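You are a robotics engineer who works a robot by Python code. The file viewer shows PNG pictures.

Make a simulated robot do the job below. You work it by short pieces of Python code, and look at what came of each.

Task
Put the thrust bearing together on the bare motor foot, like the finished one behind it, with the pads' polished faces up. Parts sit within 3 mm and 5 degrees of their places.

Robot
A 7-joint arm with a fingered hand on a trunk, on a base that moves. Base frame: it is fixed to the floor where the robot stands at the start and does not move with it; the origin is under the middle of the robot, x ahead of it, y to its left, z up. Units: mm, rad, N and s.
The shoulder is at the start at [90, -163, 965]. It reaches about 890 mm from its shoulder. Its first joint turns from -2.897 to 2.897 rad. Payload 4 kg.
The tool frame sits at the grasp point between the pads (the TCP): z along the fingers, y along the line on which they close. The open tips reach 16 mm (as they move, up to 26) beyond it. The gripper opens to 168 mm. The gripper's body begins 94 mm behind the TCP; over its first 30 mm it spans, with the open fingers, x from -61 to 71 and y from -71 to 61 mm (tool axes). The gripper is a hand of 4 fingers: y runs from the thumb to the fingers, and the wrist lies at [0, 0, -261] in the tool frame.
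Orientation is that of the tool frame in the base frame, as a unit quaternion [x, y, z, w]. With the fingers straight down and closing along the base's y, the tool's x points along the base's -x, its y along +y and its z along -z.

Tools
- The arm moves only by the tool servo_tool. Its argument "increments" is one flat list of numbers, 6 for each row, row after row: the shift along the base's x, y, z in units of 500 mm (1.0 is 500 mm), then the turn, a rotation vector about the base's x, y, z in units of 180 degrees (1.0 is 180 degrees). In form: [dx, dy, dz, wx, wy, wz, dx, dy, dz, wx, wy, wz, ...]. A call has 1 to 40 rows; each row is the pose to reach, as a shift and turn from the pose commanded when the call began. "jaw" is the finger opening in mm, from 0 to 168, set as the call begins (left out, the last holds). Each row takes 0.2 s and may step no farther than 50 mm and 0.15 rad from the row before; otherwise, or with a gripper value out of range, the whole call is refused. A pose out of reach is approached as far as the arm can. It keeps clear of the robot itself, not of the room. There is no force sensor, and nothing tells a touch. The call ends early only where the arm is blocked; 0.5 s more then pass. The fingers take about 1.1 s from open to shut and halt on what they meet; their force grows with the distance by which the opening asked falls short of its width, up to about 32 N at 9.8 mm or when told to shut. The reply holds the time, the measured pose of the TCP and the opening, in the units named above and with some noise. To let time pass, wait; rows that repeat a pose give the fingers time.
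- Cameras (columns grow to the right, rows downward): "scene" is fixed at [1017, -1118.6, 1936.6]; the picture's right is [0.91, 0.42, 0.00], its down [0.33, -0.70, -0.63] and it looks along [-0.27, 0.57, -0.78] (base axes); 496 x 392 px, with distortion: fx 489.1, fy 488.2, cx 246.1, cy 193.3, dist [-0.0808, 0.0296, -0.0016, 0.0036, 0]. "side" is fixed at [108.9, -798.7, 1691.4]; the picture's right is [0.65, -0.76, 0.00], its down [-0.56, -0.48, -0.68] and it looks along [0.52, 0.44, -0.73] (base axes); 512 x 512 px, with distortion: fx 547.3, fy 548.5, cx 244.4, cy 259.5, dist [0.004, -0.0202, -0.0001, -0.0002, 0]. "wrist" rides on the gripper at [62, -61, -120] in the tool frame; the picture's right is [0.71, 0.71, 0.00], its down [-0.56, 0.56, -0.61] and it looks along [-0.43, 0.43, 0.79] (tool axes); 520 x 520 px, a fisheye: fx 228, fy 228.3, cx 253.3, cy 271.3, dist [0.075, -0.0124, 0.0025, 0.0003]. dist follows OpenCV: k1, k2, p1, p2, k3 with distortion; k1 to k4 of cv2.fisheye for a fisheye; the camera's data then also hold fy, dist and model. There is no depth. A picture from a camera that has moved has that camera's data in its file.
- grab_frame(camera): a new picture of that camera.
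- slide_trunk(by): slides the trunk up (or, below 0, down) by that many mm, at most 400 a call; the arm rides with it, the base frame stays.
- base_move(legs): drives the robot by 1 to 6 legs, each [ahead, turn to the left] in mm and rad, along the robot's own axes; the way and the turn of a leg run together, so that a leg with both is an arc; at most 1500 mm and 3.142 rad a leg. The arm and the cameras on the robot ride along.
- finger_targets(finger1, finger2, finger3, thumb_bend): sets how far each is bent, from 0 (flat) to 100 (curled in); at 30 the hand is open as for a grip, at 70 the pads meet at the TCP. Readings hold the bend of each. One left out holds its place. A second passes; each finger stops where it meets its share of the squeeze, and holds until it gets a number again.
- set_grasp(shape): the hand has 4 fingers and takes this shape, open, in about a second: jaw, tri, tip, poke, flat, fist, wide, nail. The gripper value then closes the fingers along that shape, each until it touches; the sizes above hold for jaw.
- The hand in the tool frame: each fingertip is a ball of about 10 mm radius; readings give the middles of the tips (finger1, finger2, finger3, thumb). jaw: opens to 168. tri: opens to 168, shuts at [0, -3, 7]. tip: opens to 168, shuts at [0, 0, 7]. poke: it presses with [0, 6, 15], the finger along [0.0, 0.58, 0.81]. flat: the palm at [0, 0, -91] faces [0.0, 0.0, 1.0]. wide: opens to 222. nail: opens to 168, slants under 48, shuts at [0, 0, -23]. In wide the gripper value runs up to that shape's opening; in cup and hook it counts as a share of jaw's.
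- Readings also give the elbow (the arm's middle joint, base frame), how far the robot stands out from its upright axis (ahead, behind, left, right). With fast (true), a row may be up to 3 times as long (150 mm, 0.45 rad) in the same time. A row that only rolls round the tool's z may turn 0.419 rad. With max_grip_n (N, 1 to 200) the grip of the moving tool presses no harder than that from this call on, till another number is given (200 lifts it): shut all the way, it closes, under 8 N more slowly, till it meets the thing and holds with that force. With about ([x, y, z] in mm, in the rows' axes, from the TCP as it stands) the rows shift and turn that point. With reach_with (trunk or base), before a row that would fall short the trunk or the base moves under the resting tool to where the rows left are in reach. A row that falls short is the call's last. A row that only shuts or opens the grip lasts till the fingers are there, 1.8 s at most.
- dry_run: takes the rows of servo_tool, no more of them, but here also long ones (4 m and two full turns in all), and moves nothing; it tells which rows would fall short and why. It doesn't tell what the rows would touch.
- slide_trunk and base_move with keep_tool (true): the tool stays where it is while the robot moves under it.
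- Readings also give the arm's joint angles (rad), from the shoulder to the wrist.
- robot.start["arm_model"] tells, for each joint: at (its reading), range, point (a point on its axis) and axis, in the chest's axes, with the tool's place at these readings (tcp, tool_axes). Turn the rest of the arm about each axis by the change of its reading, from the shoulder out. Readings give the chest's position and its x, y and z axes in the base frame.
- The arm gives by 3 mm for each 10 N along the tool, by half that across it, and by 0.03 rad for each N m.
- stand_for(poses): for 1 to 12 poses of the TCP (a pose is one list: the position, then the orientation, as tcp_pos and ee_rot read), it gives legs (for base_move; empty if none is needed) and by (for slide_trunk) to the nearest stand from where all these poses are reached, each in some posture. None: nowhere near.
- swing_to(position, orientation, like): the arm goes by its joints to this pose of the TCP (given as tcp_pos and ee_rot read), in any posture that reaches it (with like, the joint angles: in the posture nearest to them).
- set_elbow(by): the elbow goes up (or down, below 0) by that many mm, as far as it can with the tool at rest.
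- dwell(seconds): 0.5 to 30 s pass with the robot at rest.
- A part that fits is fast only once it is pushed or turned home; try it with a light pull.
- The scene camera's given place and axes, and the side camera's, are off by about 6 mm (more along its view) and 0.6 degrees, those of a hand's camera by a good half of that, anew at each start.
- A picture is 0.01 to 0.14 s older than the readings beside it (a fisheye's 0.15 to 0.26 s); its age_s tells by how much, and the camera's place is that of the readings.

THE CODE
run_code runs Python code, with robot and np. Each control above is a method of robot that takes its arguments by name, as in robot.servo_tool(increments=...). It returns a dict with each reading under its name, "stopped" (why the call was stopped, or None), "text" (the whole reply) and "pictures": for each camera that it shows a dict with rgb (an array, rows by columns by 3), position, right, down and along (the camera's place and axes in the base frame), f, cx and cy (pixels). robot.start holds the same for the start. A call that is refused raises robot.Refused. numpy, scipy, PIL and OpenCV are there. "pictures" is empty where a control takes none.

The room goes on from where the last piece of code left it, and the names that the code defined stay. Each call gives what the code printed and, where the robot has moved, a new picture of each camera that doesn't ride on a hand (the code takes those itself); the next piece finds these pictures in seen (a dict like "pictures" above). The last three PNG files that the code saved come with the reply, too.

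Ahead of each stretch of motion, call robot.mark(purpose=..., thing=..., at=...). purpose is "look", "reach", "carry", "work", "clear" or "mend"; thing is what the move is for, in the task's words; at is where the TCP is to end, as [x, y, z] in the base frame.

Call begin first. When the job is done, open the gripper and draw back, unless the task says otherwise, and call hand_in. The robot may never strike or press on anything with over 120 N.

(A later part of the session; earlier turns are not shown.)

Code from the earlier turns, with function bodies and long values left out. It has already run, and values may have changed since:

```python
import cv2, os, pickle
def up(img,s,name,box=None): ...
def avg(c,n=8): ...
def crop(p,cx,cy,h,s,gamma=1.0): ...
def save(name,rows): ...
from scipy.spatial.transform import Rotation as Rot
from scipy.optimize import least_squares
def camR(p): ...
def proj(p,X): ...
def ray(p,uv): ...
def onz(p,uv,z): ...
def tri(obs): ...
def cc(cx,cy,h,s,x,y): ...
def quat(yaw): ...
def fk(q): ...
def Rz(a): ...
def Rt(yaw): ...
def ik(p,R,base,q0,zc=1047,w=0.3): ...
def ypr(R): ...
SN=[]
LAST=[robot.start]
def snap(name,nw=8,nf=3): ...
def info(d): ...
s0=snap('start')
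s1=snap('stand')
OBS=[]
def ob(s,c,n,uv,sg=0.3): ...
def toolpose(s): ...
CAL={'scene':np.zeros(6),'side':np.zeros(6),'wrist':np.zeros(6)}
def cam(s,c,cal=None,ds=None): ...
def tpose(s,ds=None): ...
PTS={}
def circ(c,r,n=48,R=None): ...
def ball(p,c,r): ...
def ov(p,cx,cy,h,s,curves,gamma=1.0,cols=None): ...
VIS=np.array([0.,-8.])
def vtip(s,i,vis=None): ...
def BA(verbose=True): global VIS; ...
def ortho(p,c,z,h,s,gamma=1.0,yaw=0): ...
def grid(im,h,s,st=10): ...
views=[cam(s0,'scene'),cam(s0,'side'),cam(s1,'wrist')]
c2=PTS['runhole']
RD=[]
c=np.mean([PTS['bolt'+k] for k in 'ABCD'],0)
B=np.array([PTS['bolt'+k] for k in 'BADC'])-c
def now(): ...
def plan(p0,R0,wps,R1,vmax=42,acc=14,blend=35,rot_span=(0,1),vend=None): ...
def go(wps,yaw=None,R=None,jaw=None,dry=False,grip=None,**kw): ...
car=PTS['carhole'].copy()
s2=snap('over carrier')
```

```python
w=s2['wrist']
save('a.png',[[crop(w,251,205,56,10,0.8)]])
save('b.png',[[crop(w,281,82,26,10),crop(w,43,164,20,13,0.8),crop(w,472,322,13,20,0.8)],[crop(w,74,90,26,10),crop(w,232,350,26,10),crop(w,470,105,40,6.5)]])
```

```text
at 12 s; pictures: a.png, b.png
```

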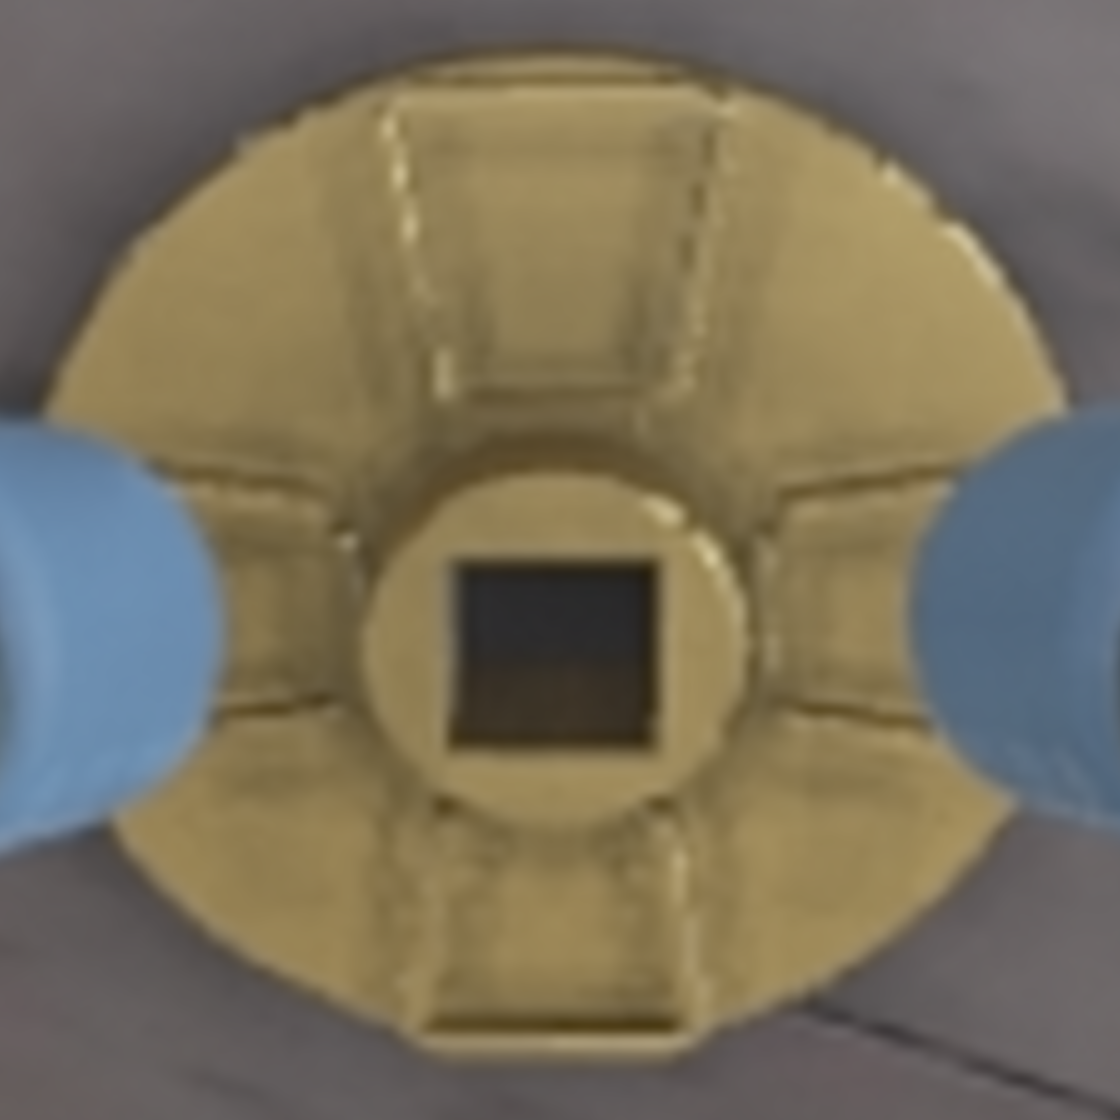

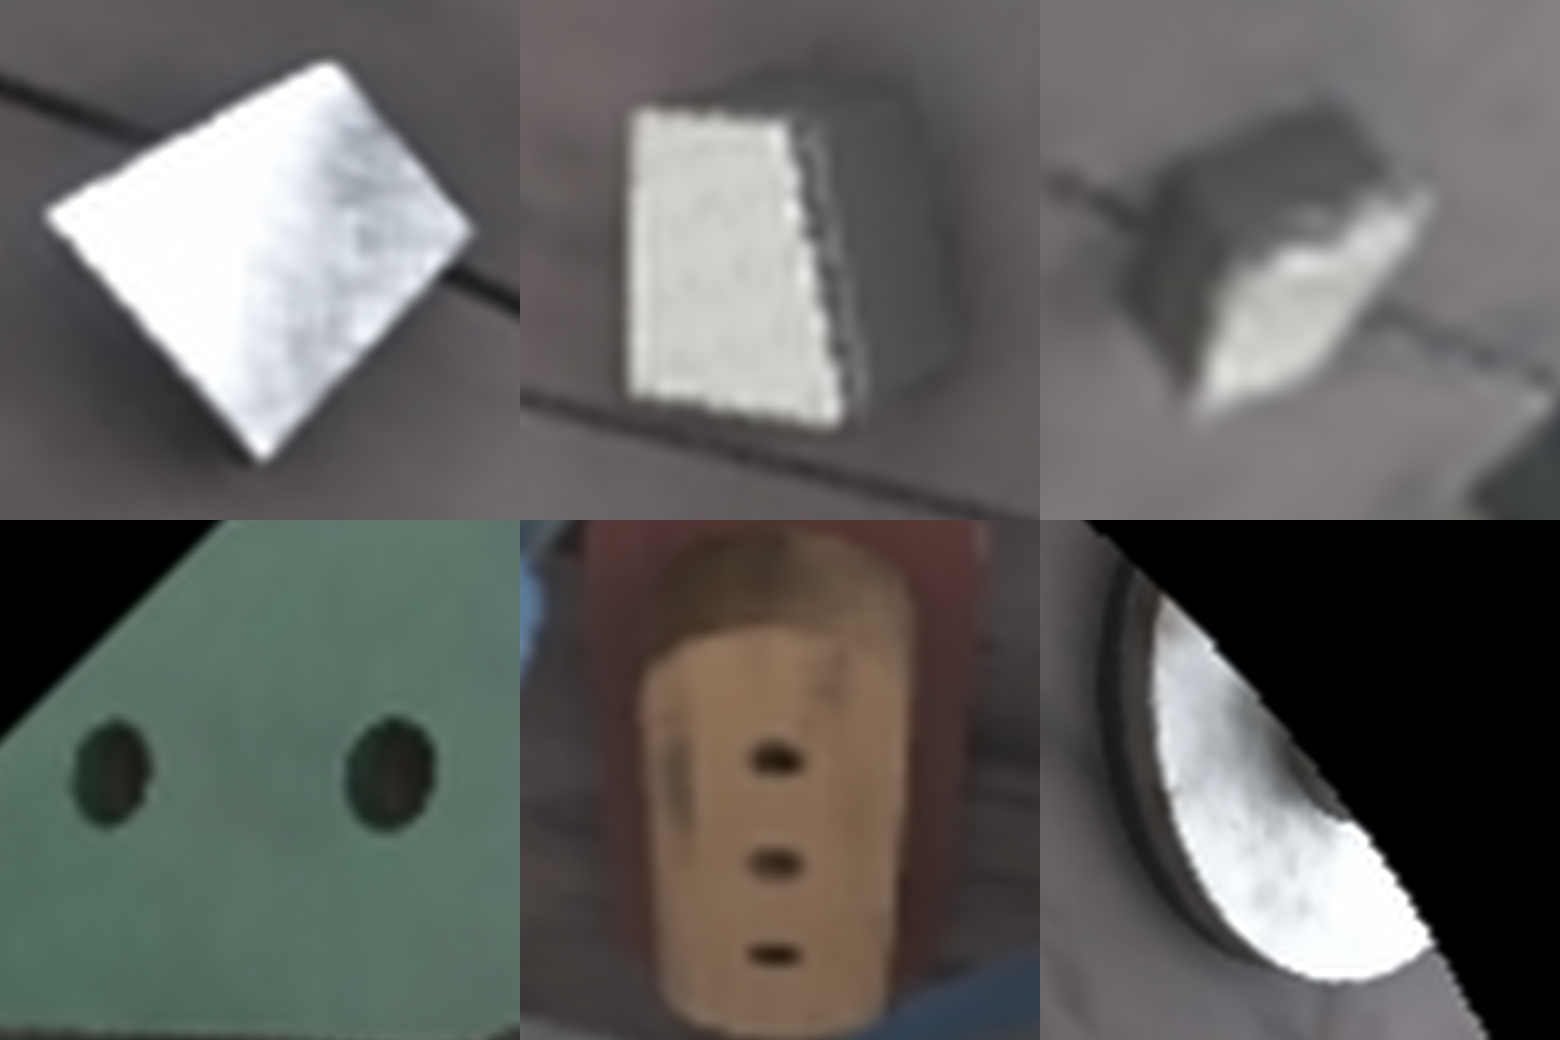

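```python
ob(s2,'wrist','pad2',cc(281,82,26,10,278.5,242));ob(s2,'wrist','pad3',cc(43,164,20,13,201,263),.5);ob(s2,'wrist','pad4',cc(472,322,13,20,258,310),.5)
ob(s2,'wrist','g2',cc(74,90,26,10,111,254));ob(s2,'wrist','g3',cc(74,90,26,10,391,254));ob(s2,'wrist','carhole',cc(251,205,56,10,556,657),.2)
for n,a,b,c in [('w1',(256,239),(590,189),(765,511)),('w2',(256,343),(599,167),(805,512)),('w3',(255,434),(608,146),(846,513))]:
    ob(s2,'wrist',n,cc(232,350,26,10,*a));ob(s0,'side',n,(80+(b[0]+.5)/3-.5,130+(b[1]+.5)/3-.5));ob(s0,'scene',n,(170+(c[0]+.5)/4-.5,70+(c[1]+.5)/4-.5))
BA()
p=cam(s2,'wrist');c=PTS['carhole']
H=onz(p,[cc(251,205,56,10,*u) for u in [(455,560),(660,560),(658,752),(450,752)]],c[2]);print(H.round(1),H.mean(0));d=np.roll(H,-1,0)-H;print(np.linalg.norm(d,axis=1),np.degrees(np.arctan2(d[:,1],d[:,0]))%90)
H=onz(p,[cc(281,82,26,10,*u) for u in [(44,214),(332,58),(476,231),(262,465)]],PTS['pad2'][2]);print(H.round(1),H.mean(0));d=np.roll(H,-1,0)-H;print(np.linalg.norm(d,axis=1),np.degrees(np.arctan2(d[:,1],d[:,0])))
# pad thickness from pad3's vertical edge
for a,b in [((268,120),(385,85)),((325,428),(440,352))]:
    X=onz(p,[cc(43,164,20,13,*a)],PTS['pad3'][2])[0];zs=np.arange(0,25,.1);e=[np.linalg.norm(proj(p,X-[0,0,z])[0]-cc(43,164,20,13,*b)) for z in zs];print('thick',zs[np.argmin(e)],min(e))
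save('a.png',[[grid(ortho(p,c,c[2]-dz,55,7,.8,27),55,7,5) for dz in (0,13)]])
t,R=tpose(s2);save('b.png',[[ov(p,251,250,110,5,[ball(p,t+R@f,9.5) for f in s2['ft']])]])
```

```text
rms 0.4777835274250309 max 1.6719857334516444
{'scene': array([ 5.4 ,  5.67, -1.57, -0.95, -0.55, -0.59]), 'side': array([ 5.58,  0.69,  1.92, -0.05, -0.1 , -0.03]), 'wrist': array([-1.79,  2.55,  0.14, -0.2 ,  0.06,  0.15])} wrist sd [0.64 0.68 2.45 0.11 0.12 0.12] VIS [ 1.2 -8.6] [0.5 2.5]
boltA [ 681.9 -615.3  793.3] [1.  1.  2.7]
boltB [ 765.4 -607.2  793.3] [1.1 1.  2.7]
boltC [ 773.8 -691.8  793.4] [1.2 1.1 2.7]
boltD [ 689.9 -698.8  793.3] [1.1 1.1 2.7]
carhole [ 771.3 -244.1  802.5] [0.9 0.8 2.9]
fintop [ 969.2 -669.2  958.8] [1.5 1.2 2.8]
g1 [ 731.5 -470.   807.3] [1.  0.9 2.8]
g2 [ 726.9 -440.8  806.6] [0.8 0.8 2.7]
g3 [ 721.5 -410.9  807.1] [0.7 0.8 2.7]
pad1 [ 559.3 -361.9  795.2] [0.7 0.8 2.7]
pad2 [ 662.6 -271.8  795.2] [0.7 0.8 2.7]
pad3 [ 806.4 -467.   795.2] [0.9 0.9 2.7]
pad4 [757.7 227.6 795.2] [1.5 2.2 2.7]
runhole [ 551.3 -116.6  813.7] [1.  1.5 3.1]
shafttop [ 727.8 -653.1  871.2] [1.1 1.  2.7]
w1 [ 968.2 -177.8  800.6] [1.4 1.1 2.9]
w2 [ 995.3 -166.3  800.9] [1.5 1.2 2.9]
w3 [1023.  -154.8  800.8] [1.5 1.2 3. ]
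[[ 766.9 -255.8  802.5]
 [ 759.1 -240.1  802.5]
 [ 775.4 -231.8  802.5]
 [ 783.8 -248.4  802.5]] [ 771.29436564 -244.0490394   802.49331028]
[17.55241267 18.35080525 18.64921408 18.37319013] [26.57535694 27.14527604 26.57698861 23.72307969]
[[ 668.9 -287.9  795.2]
 [ 648.  -275.   795.2]
 [ 654.2 -259.4  795.2]
 [ 678.3 -264.7  795.2]] [ 662.37668549 -271.76216516  795.22508441]
[24.54760655 16.79227905 24.62625985 25.06087325] [ 148.38988911   68.3016497   -12.24922455 -111.95193341]
thick 13.5 0.396014606568727
thick 15.4 1.4994979037107203
at 12 s; pictures: a.png, b.png
```

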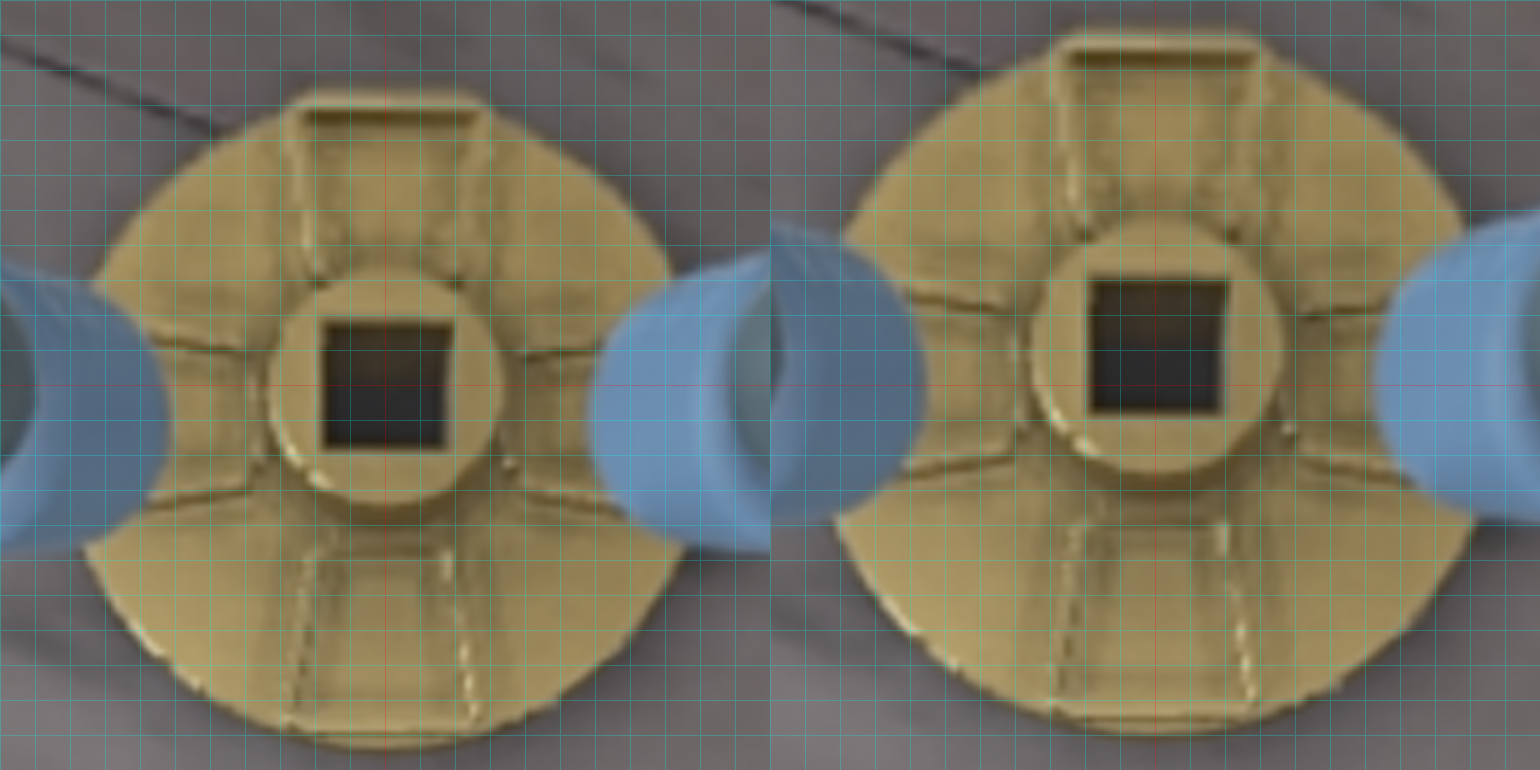

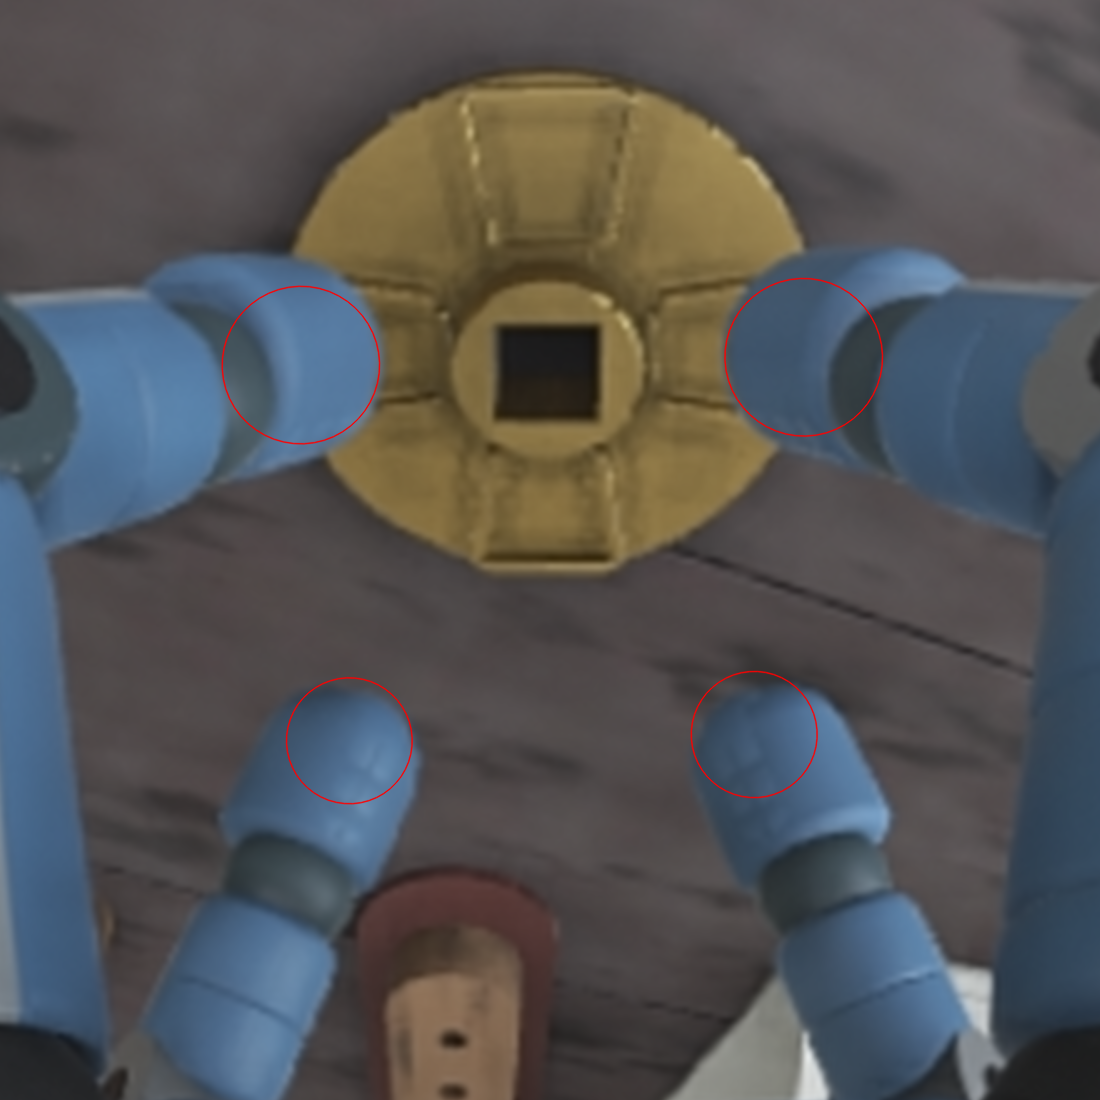

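```python
car=PTS['carhole'].copy()
robot.mark(purpose='reach',thing='pad carrier of the thrust bearing',at=[771,-244,806])
go([[car[0],car[1],806.5]],yaw=-18.3,jaw=50,vmax=22,acc=8,vend=4)
s3=snap('at carrier');info(s3)
p=cam(s3,'wrist');t,R=tpose(s3);B=[ball(p,t+R@f,9.5) for f in s3['ft']]
save('a.png',[[ov(p,251,250,100,5,B+[circ(car,17),circ(car-[0,0,14],50)])]])
save('b.png',[[ov(cam(s3,k),x,y,35,10,[ball(cam(s3,k),t+R@f,9.5) for f in s3['ft']]) for k,x,y in (('side',246,245),('scene',290,188))]])
```

```text
rows 6 stopped None t 14.0 | cam-tcp [ 772.4 -244.1  807.7] [  0.12  -0.23 -18.04] err [ 1.1 -0.1  1.2] | read [771.6, -244.4, 807.2] gap 49.5
at carrier pos [ 771.6 -244.4  807.2] rpy [  0.04  -0.23 -18.06] gap 49.5 cam in tool [  61.3  -60.7 -120.4] 
 ft [[33.6, 0.1, 6.2], [-0.1, 33.5, 7.0], [-33.9, 0.0, 7.1], [0.0, -33.5, 7.0]] bend [58.0, 58.0, 58.0, 58.0] 
 q [0.276, -0.113, 0.464, 1.984, -0.002, 0.689, -1.302] base [184.8, -207.3, 0.113] chest [186.5, -206.0, 1046.9]
at 14 s; pictures: scene, side, a.png, b.png
```

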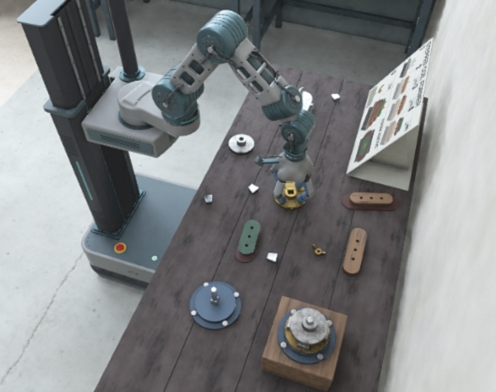

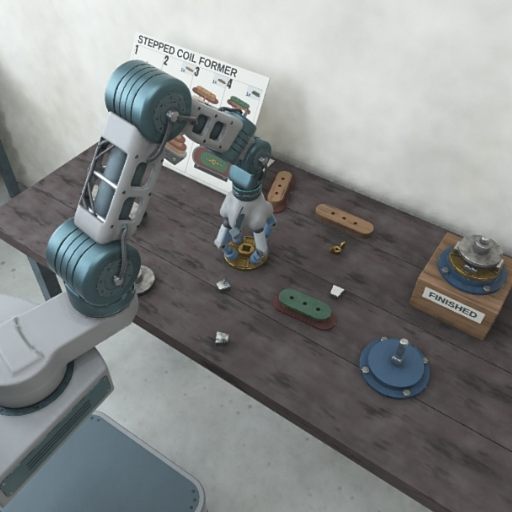

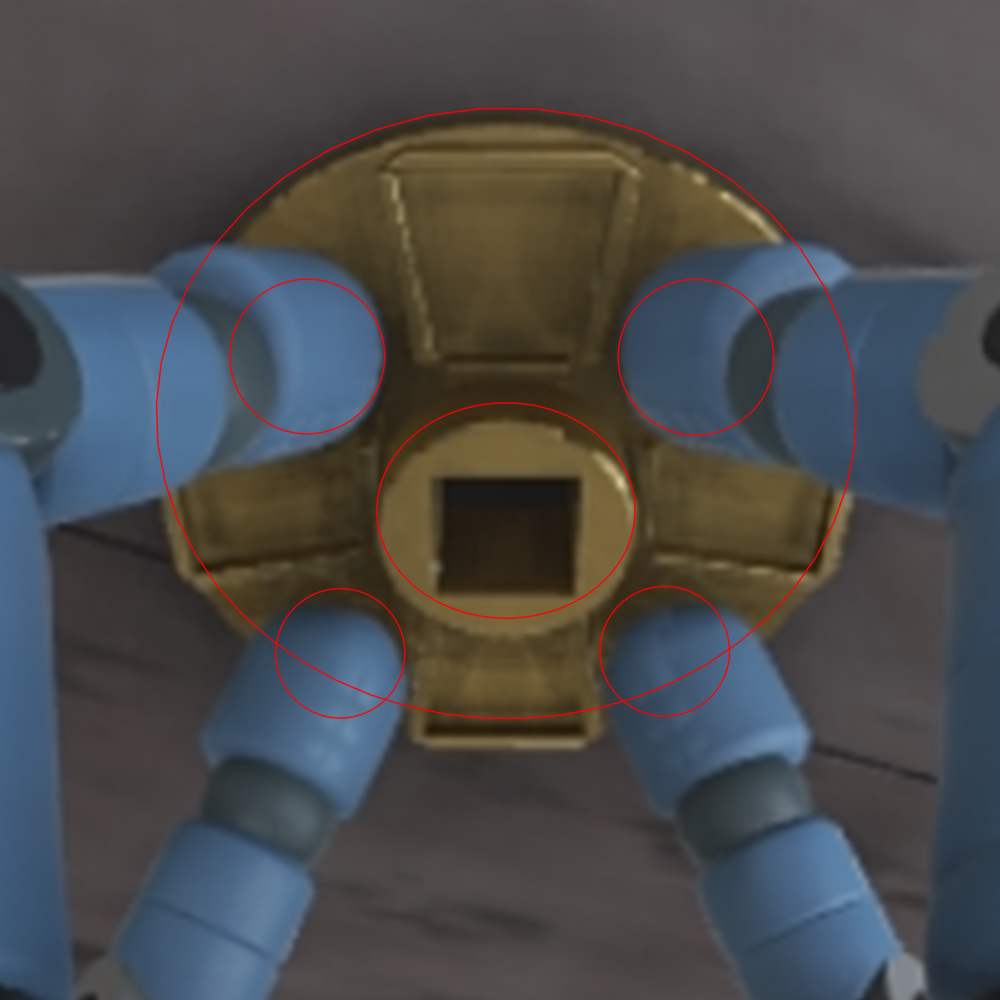

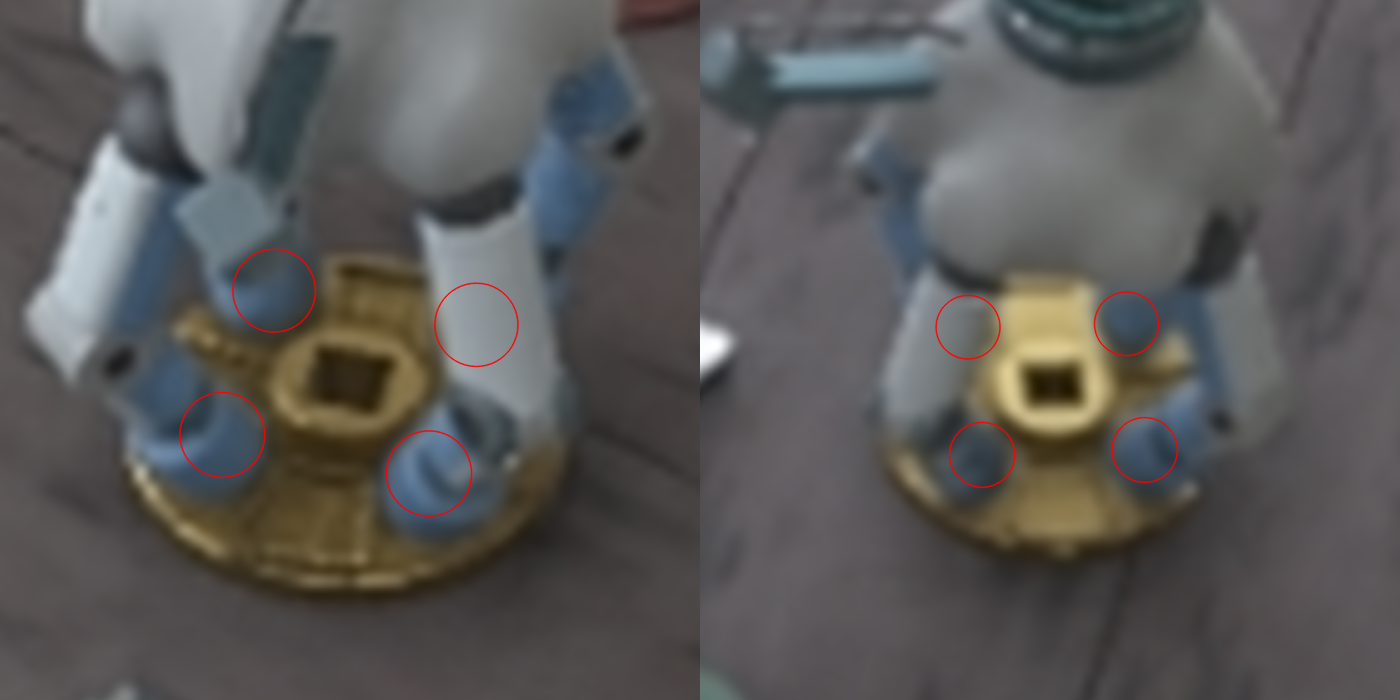

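```python
up(s3['wrist']['rgb'],2,'w.png')
ZT=781.3
save('a.png',[[grid(ortho(cam(s,k),[700,-250],ZT,200,1.8,.8),200,1.8,50) for s,k in pair] for pair in (((s0,'side'),(s1,'wrist')),((s2,'wrist'),(s3,'wrist')))])
```

```text
at 14 s; pictures: w.png, a.png
```

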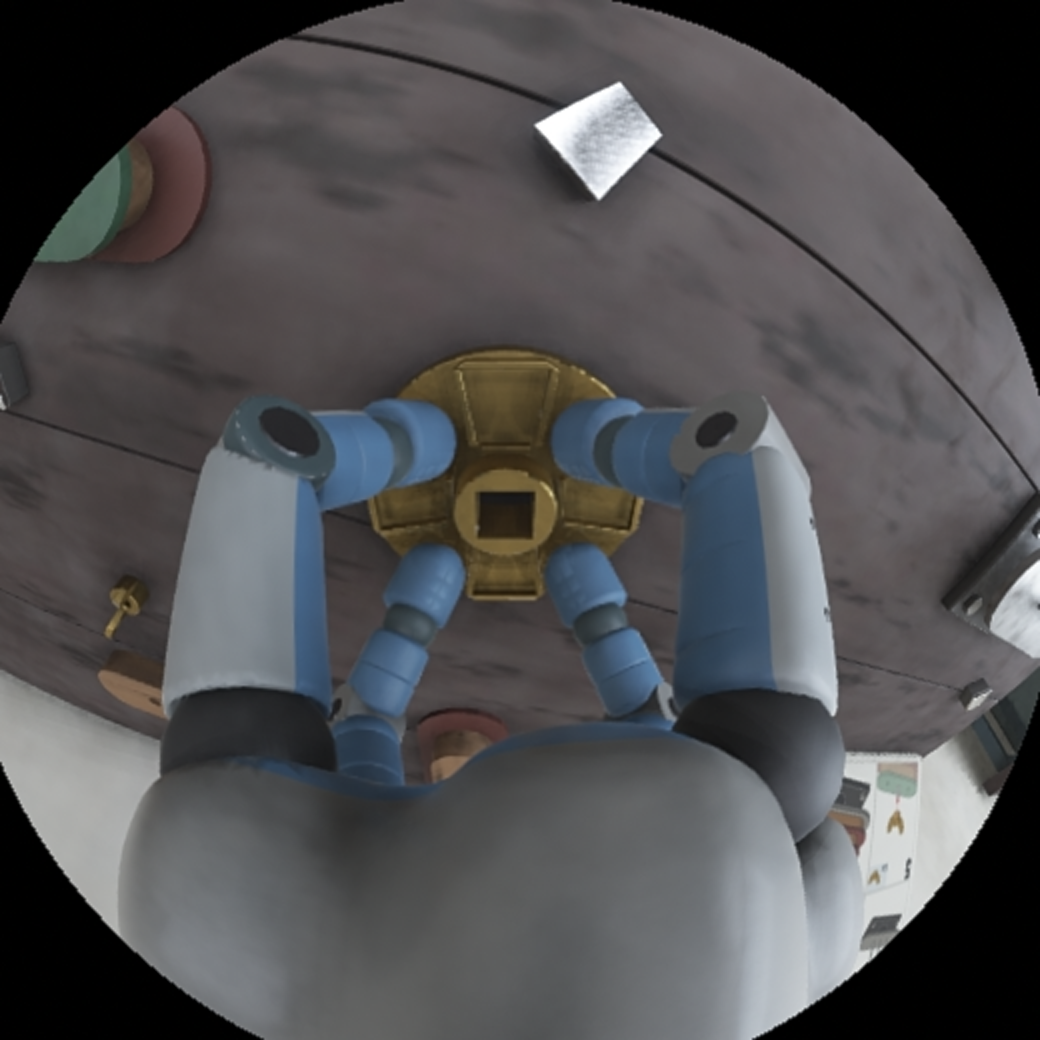

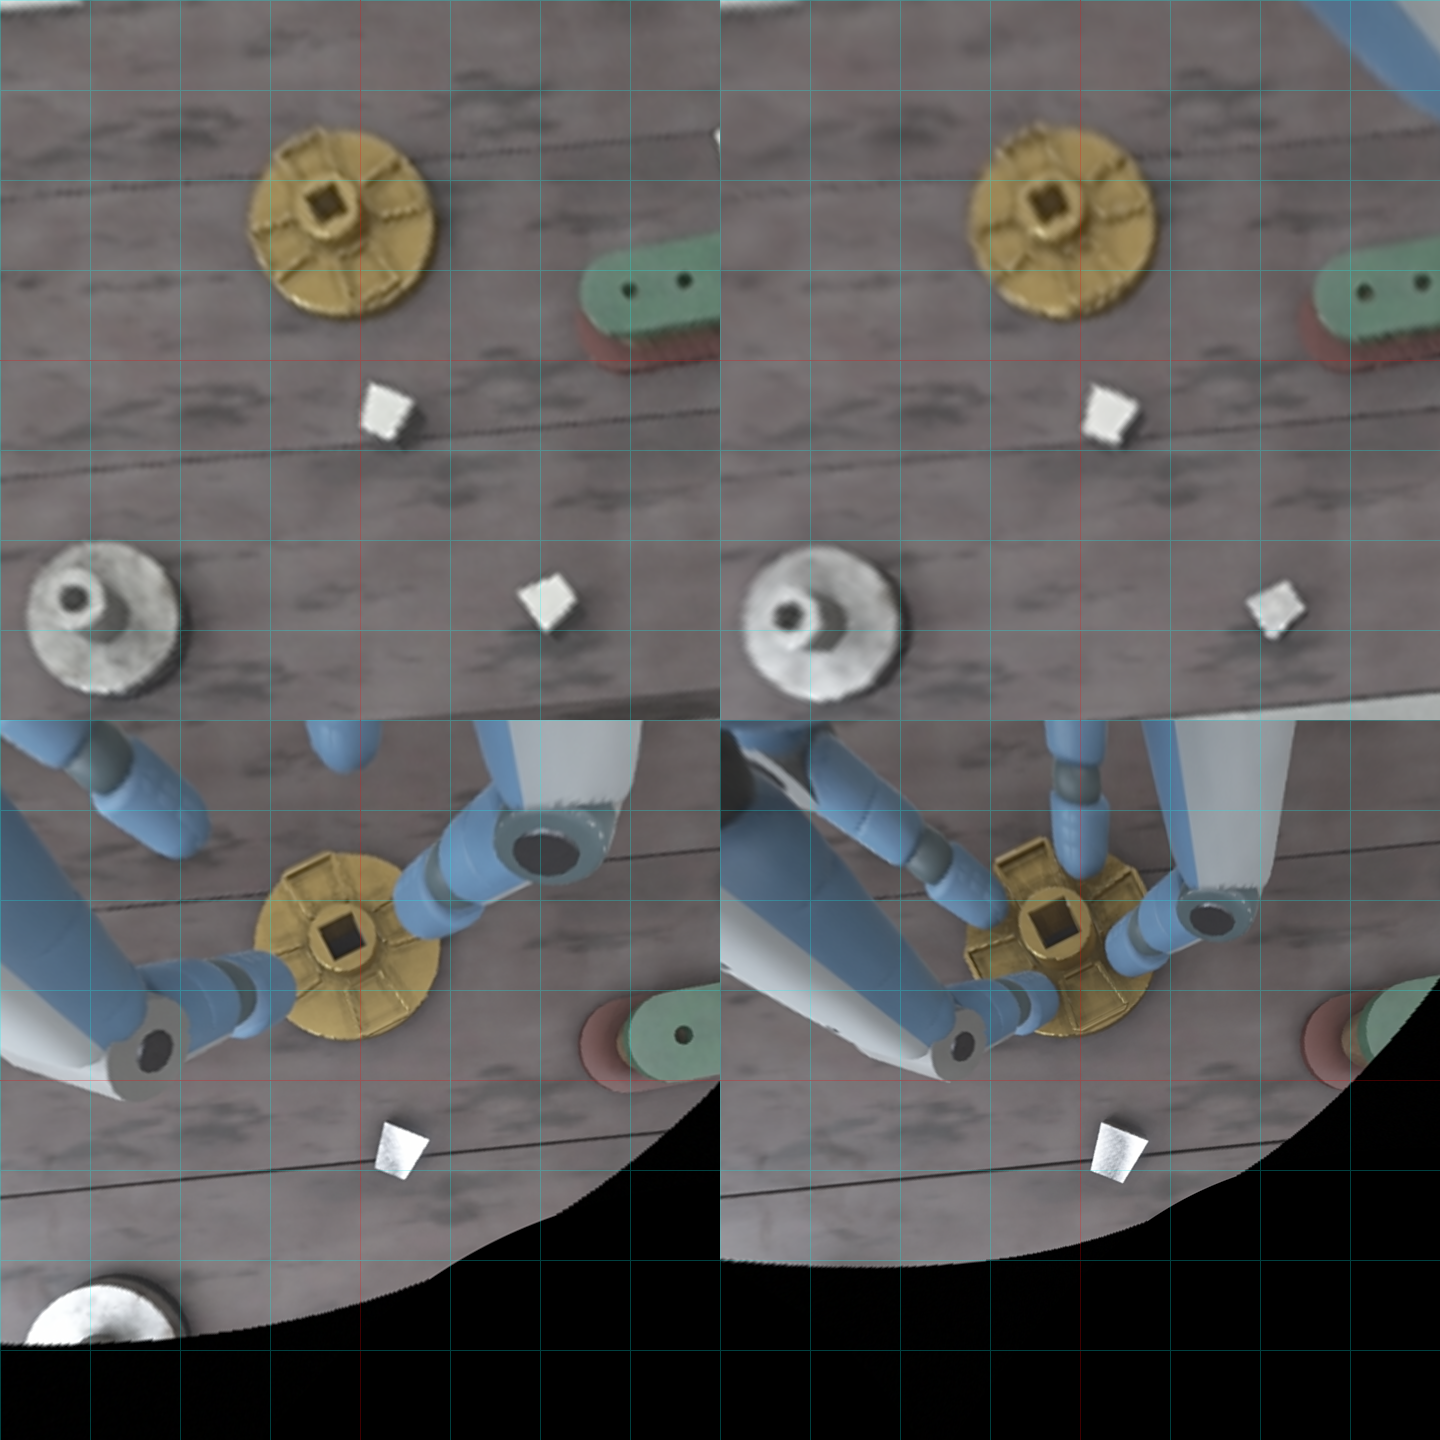

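```python
X0,X1,Y0,Y1=430,1080,-950,330
GX,GY=np.meshgrid(np.arange(X0,X1,1.),np.arange(Y0,Y1,1.),indexing='ij')
def tabimg(s,k):
    p=cam(s,k);img=p['f32'].astype(np.float32);b=cv2.GaussianBlur(img,(0,0),1.5)
    g=b[...,1]+1e-3;rg=(b[...,0]-g)/g;bg=(b[...,2]-g)/g
    m=(rg>0.015)&(rg<0.25)&(bg>-0.06)&(bg<0.16)&(g>30)&(g<140)
    m=cv2.morphologyEx(m.astype(np.uint8),cv2.MORPH_OPEN,np.ones((3,3)));m=cv2.morphologyEx(m,cv2.MORPH_CLOSE,np.ones((7,7)))
    bad=((g>150)|(np.abs(bg)>0.25)|(rg>0.35)|(g<15)).astype(np.uint8);m[cv2.dilate(bad,np.ones((3,3)))>0]=0
    m=cv2.erode(m,np.ones((7,7) if k=='wrist' else (5,5)))
    if k=='wrist': m[372:,40:440]=0
    X=np.c_[GX.ravel(),GY.ravel(),np.full(GX.size,ZT)];uv=proj(p,X).astype(np.float32);U,V=uv[:,0].reshape(GX.shape),uv[:,1].reshape(GX.shape)
    D=X-p['position'];front=(D@p['along']>0).reshape(GX.shape)
    I=cv2.remap(np.log(img.mean(2)+5),U,V,cv2.INTER_CUBIC);M=cv2.remap(m,U,V,cv2.INTER_NEAREST)>0
    J=np.stack([np.stack(np.gradient(U),-1),np.stack(np.gradient(V),-1)],-2);a=(J**2).sum((-1,-2));dt=np.abs(J[...,0,0]*J[...,1,1]-J[...,0,1]*J[...,1,0])
    smin=np.sqrt(np.maximum(a/2-np.sqrt(np.maximum(a*a/4-dt*dt,0)),1e-9))
    M&=front&(smin>0.22)
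    return I,M,1/smin,p
def bp(I,M,s1_=1.8,s2_=8):
    Mf=M.astype(np.float32);G=lambda a,s:cv2.GaussianBlur(a,(0,0),s)
    return (G(I*Mf,s1_)/(G(Mf,s1_)+1e-4)-G(I*Mf,s2_)/(G(Mf,s2_)+1e-4))*Mf
TI={}
def gett(s,k):
    key=(id(s),k)
    if key not in TI: TI[key]=tabimg(s,k)
    return TI[key]
MT=[]
def match(sa,ka,sb,kb,h=18,st=22):
    Ia,Ma,ra,pa=gett(sa,ka);Ib,Mb,rb,pb=gett(sb,kb);M=Ma&Mb;A=bp(Ia,M);Bm=bp(Ib,M);out=[]
    Me=cv2.erode(M.astype(np.uint8),np.ones((7,7)))>0
    for i in range(h+8,A.shape[0]-h-8,st):
        for j in range(h+8,A.shape[1]-h-8,st):
            m=Me[i-h:i+h+1,j-h:j+h+1]
            if m.mean()<.8: continue
            a=A[i-h:i+h+1,j-h:j+h+1];d=np.zeros(2);ga=np.stack(np.gradient(a),-1)[m];av=a[m]-a[m].mean()
            for it in range(12):
                b=cv2.getRectSubPix(Bm,(2*h+1,2*h+1),(j+d[1],i+d[0]))[m];b=b-b.mean();b=b*av.std()/(b.std()+1e-9)
                Hs=ga.T@ga;st_=np.linalg.solve(Hs+1e-3*np.trace(Hs)*np.eye(2),ga.T@(av-b));d+=st_
                if np.abs(d).max()>7 or np.abs(st_).max()<.01: break
            ncc=(av*b).mean()/av.var()
            if np.abs(d).max()>7 or ncc<.9: continue
            C=np.linalg.inv(Hs)*((av-b)**2).mean()*120+np.eye(2)*(0.1**2+(.08*max(ra[i,j],rb[i,j]))**2)
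            Xa=[X0+i,Y0+j,ZT];Xb=[X0+i+d[0],Y0+j+d[1],ZT]
            out.append((proj(pa,Xa)[0],proj(pb,Xb)[0],np.linalg.inv(np.linalg.cholesky(C)),d))
    global MT
    MT=[m for m in MT if not(m[0] is sa and m[1]==ka and m[2] is sb and m[3]==kb)]
    if len(out)>=3:
        MT.append((sa,ka,sb,kb,np.array([o[0] for o in out]),np.array([o[1] for o in out]),np.array([o[2] for o in out])))
        print(sa['name'],ka,'-',sb['name'],kb,len(out),'median shift',np.median([o[3] for o in out],0).round(2))
def BA(verbose=True,sds=(.8,.8,.8,.2,.2,.2)):
    global VIS,ZT
    names=sorted({o[2] for o in OBS if isinstance(o[2],str)});sn=[s for s in SN if any(o[0] is s for o in OBS) or any(m[0] is s or m[2] is s for m in MT)]
    for n in names:
        if n not in PTS: PTS[n]=tri([(cam(o[0],o[1]),o[3]) for o in OBS if o[2]==n])[0]
    x0=np.r_[CAL['scene'],CAL['side'],CAL['wrist'],np.concatenate([s.get('ds',np.zeros(6)) for s in sn]),np.concatenate([PTS[n] for n in names]),ZT,VIS]
    def un(x): return {'scene':x[:6],'side':x[6:12],'wrist':x[12:18]},x[18:18+6*len(sn)].reshape(-1,6),dict(zip(names,x[18+6*len(sn):-3].reshape(-1,3)))
    ix={id(s):j for j,s in enumerate(sn)}
    loc=[(ray(m[0][m[1]],m[4])@camR(m[0][m[1]]).T,ray(m[2][m[3]],m[5])@camR(m[2][m[3]]).T) for m in MT]
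    def f(x):
        cal,ds,Pp=un(x);res=[];cache={}
        def C(s,c):
            key=(id(s) if c=='wrist' else 0,c)
            if key not in cache: cache[key]=cam(s,c,cal,ds[ix[id(s)]])
            return cache[key]
        for j,s in enumerate(sn):
            for c in cal:
                oo=[o for o in OBS if o[0] is s and o[1]==c]
                if not oo: continue
                t,R=tpose(s,ds[j])
                X=[Pp[o[2]] if isinstance(o[2],str) else t+R@vtip(s,o[2][1],x[-2:]) for o in oo]
                res.append(((proj(C(s,c),X)-[o[3] for o in oo])/np.array([o[4] for o in oo])[:,None]).ravel())
        for m,l in zip(MT,loc):
            E=[]
            for p,r in ((C(m[0],m[1]),l[0]),(C(m[2],m[3]),l[1])):
                r=r@np.array([p['right'],p['down'],p['along']]);E.append((p['position']+r*((x[-3]-p['position'][2])/r[:,2])[:,None])[:,:2])
            res.append(np.einsum('nij,nj->ni',m[6],E[0]-E[1]).ravel()/1.5)
        res+= [cal['scene']/[6,6,6,.6,.6,.6],cal['side']/[6,6,6,.6,.6,.6],cal['wrist']/[3,3,3,.35,.35,.35],(ds/sds).ravel(),(x[-2:]-[0,-8])/[4,8]]
        zb=np.array([Pp['bolt'+k][2] for k in 'ABCD']);zp=np.array([Pp['pad'+k][2] for k in '1234'])
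        res+=[(zb-zb.mean())/.1,(zp-zp.mean())/.1]
        return np.concatenate(res)
    so=least_squares(f,x0,loss='soft_l1',f_scale=1.5,max_nfev=15);cal,ds,Pp=un(so.x);CAL.update(cal);PTS.update(Pp);VIS=so.x[-2:];ZT=so.x[-3];TI.clear()
    for j,s in enumerate(sn): s['ds']=ds[j]
    sd_=np.sqrt(np.diag(np.linalg.inv(so.jac.T@so.jac)))
    print('rms',np.sqrt(np.mean(so.fun**2)).round(2),'max',np.abs(so.fun).max().round(1),'ZT',round(ZT,2));print({k:v.round(2) for k,v in CAL.items()},'wrist sd',sd_[12:18].round(2),'VIS',VIS.round(1))
    for s in sn: print('  ',s['name'],'ds',s['ds'].round(2),'tool',tpose(s)[0].round(1),ypr(tpose(s)[1]).round(2),'read',s['pos'],ypr(s['R']).round(2))
    if verbose:
        for n in names: print(n,PTS[n].round(1))
ob(s3,'wrist','carhole',cc(251,250,100,5,509,537),.3)
ob(s3,'wrist','pad2',np.mean([(534,125),(621,81),(663,134),(598,200)],0)/2-.25,.4)
for pr in [(s0,'side',s0,'scene'),(s1,'wrist',s0,'side'),(s1,'wrist',s0,'scene'),(s0,'wrist',s0,'side'),(s2,'wrist',s0,'side'),(s2,'wrist',s0,'scene'),(s2,'wrist',s1,'wrist'),(s3,'wrist',s2,'wrist'),(s3,'wrist',s0,'side')]: match(*pr)
BA()
```

```text
start side - start scene 191 median shift [ 1.59 -0.34]
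stand wrist - start side 280 median shift [-0.52 -0.24]
stand wrist - start scene 120 median shift [ 0.68 -0.94]
start wrist - start side 144 median shift [-1.52 -0.6 ]
over carrier wrist - start side 92 median shift [-0.61 -1.99]
over carrier wrist - start scene 72 median shift [ 0.47 -1.48]
over carrier wrist - stand wrist 36 median shift [-0.71  0.06]
at carrier wrist - over carrier wrist 61 median shift [-0.97 -0.51]
at carrier wrist - start side 40 median shift [-2.35 -1.87]
rms 0.51 max 3.0 ZT 782.16
{'scene': array([ 7.17,  6.4 , -3.8 , -0.87, -0.5 , -0.52]), 'side': array([ 4.78,  3.12,  1.05, -0.17, -0.28, -0.01]), 'wrist': array([-1.89,  2.44, -0.14, -0.17,  0.02,  0.16])} wrist sd [0.51 0.6  2.42 0.1  0.1  0.13] VIS [ 1.3 -8.6]
   start ds [-0.22 -0.19 -0.05 -0.06  0.02  0.  ] tool [ 320.6 -219.3 1083.8] [ 0.01  0.06 -0.02] read [ 318.5 -217.2 1084.4] [ 0.11 -0.    0.11]
   stand ds [ 0.91  1.16  0.03 -0.13  0.08 -0.  ] tool [ 530.5 -387.6 1084.2] [-0.01  0.09  6.65] read [ 529.  -387.6 1085.6] [ 0.11 -0.01  6.65]
   over carrier ds [ 0.03 -0.11  1.69 -0.01 -0.19 -0.04] tool [ 772.6 -242.4  869.2] [ -0.21   0.07 -18.09] read [ 772.5 -241.2  868.7] [ -0.15   0.21 -18.19]
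   at carrier ds [-0.66 -0.83 -1.68  0.06  0.11 -0.02] tool [ 771.7 -244.9  806. ] [  0.14  -0.1  -18.06] read [ 771.6 -244.4  807.2] [  0.04  -0.23 -18.06]
boltA [ 682.7 -615.   795.4]
boltB [ 766.2 -606.9  795.4]
boltC [ 774.9 -691.3  795.4]
boltD [ 690.9 -698.3  795.4]
carhole [ 771.4 -244.4  804.4]
fintop [ 969.8 -668.6  961.1]
g1 [ 732.2 -469.8  809.1]
g2 [ 727.1 -440.8  808.8]
g3 [ 721.6 -411.   809.3]
pad1 [ 560.2 -362.3  797.4]
pad2 [ 662.9 -272.2  797.4]
pad3 [ 806.7 -467.2  797.4]
pad4 [757.6 225.2 797.4]
runhole [ 552.2 -117.1  814.4]
shafttop [ 728.8 -652.5  872.8]
w1 [ 967.9 -178.5  803.4]
w2 [ 994.9 -167.1  803.7]
w3 [1022.5 -155.7  803.7]
at 14 s; pictures: none, as the robot has not moved
```

```python
def grip(j,n=None,rows=1):
    a={} if n is None else {'max_grip_n':n}
    r=robot.servo_tool(increments=[0.]*6*rows,jaw=j,**a);LAST[0]=r
    print('grip',r['stopped'],r['time_s'],r['tcp_pos'],'gap',r['finger_gap'],r['fingertips'],r['bend']);return r
grip(0,30)
s4=snap('carrier gripped');info(s4)
save('a.png',[[crop(s3['wrist'],251,250,90,4.5,.8),crop(s4['wrist'],251,250,90,4.5,.8)]])
```

```text
grip None 15.5 [771.7, -244.8, 806.7] gap 29.4 [[23.8, 0.1, 6.4], [-0.2, 23.9, 6.6], [-21.9, 0.3, 6.1], [0.2, -22.2, 6.1]] [63.0, 63.0, 64.0, 63.0]
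carrier gripped pos [ 771.7 -244.8  806.7] rpy [  0.13  -0.1  -18.19] gap 29.4 cam in tool [  61.4  -60.5 -120.4] 
 ft [[23.8, 0.1, 6.4], [-0.2, 23.9, 6.6], [-21.9, 0.3, 6.1], [0.2, -22.2, 6.1]] bend [63.0, 63.0, 64.0, 63.0] 
 q [0.276, -0.113, 0.464, 1.984, -0.002, 0.689, -1.302] base [184.8, -207.3, 0.113] chest [186.7, -206.1, 1046.9]
at 15 s; pictures: scene, side, a.png
```

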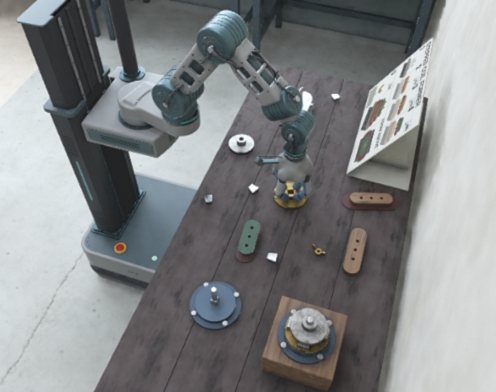

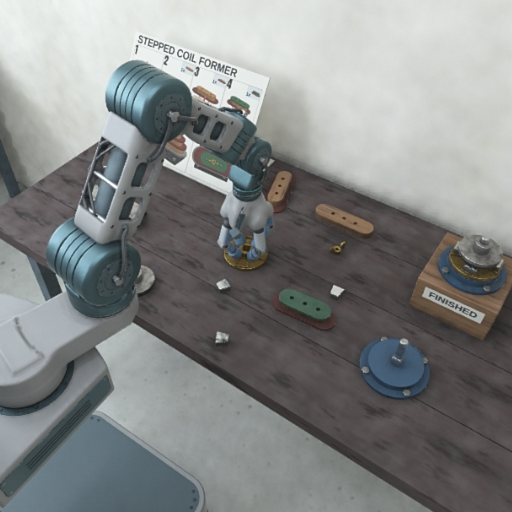

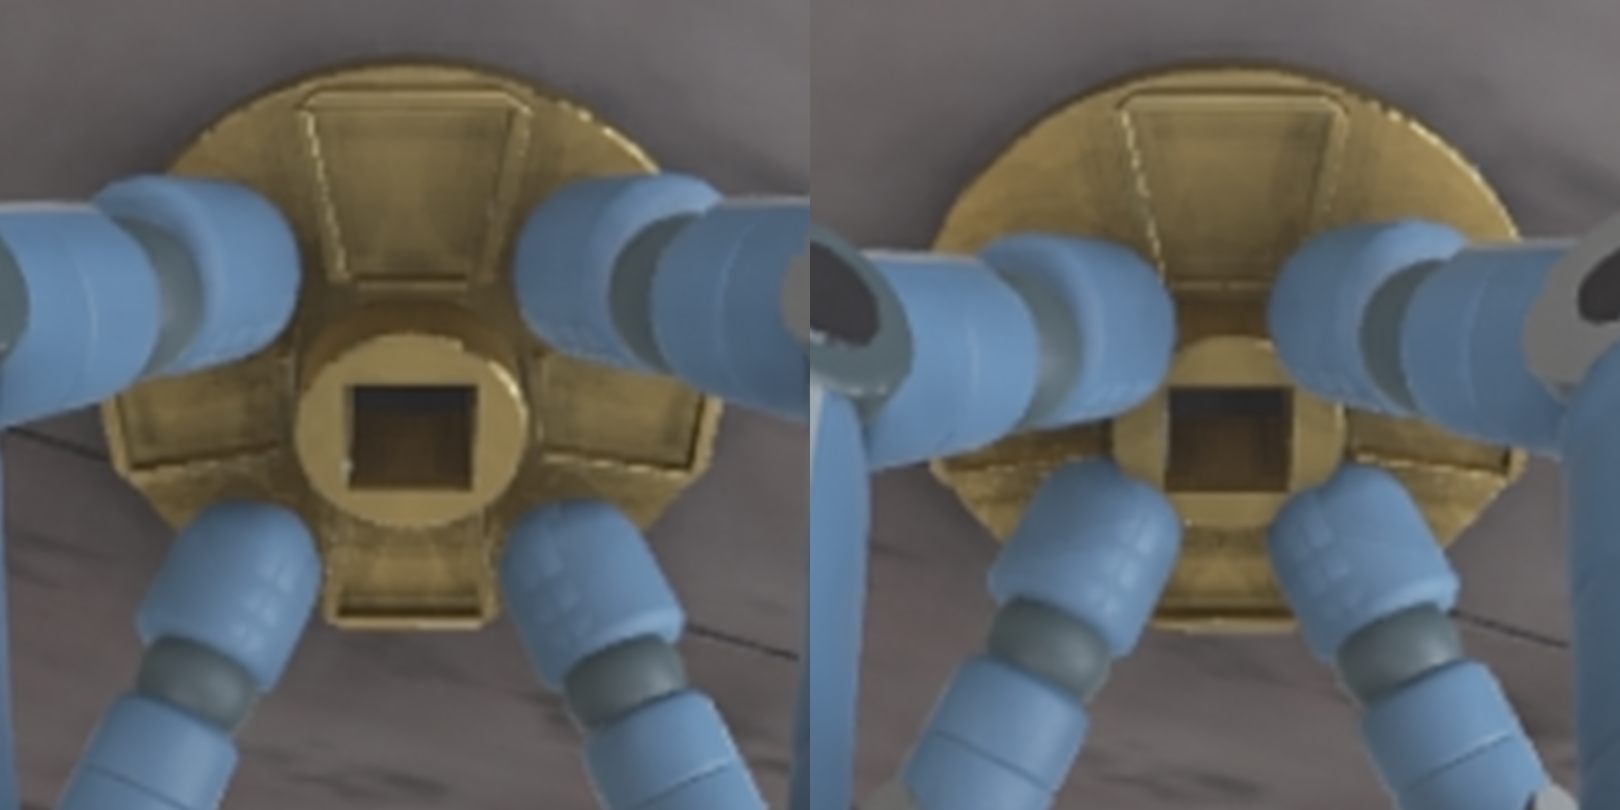

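```python
robot.mark(purpose='carry',thing='pad carrier of the thrust bearing',at=[729,-652,828])
p0,R0=now()
go([p0+[0,0,30]],vmax=12,acc=4)
s5=snap('carrier lifted');info(s5)
save('a.png',[[crop(s4['wrist'],251,250,90,4.5,.8),crop(s5['wrist'],251,250,90,4.5,.8)]])
```

```text
rows 5 stopped None t 16.8 | cam-tcp [ 772.3 -244.8  836.2] [  0.17  -0.08 -18.15] err [-0.3 -0.4 -1.1] | read [772.1, -243.7, 837.3] gap 29.4
carrier lifted pos [ 772.1 -243.7  837.3] rpy [  0.04  -0.23 -18.06] gap 29.4 cam in tool [  61.3  -62.2 -118.9] 
 ft [[23.8, 0.1, 6.4], [-0.2, 23.9, 6.6], [-21.9, 0.3, 6.1], [0.2, -22.2, 6.1]] bend [63.0, 63.0, 64.0, 63.0] 
 q [0.274, -0.113, 0.389, 1.97, -0.002, 0.778, -1.3] base [184.8, -207.3, 0.113] chest [186.7, -205.9, 1046.9]
at 17 s; pictures: scene, side, a.png
```

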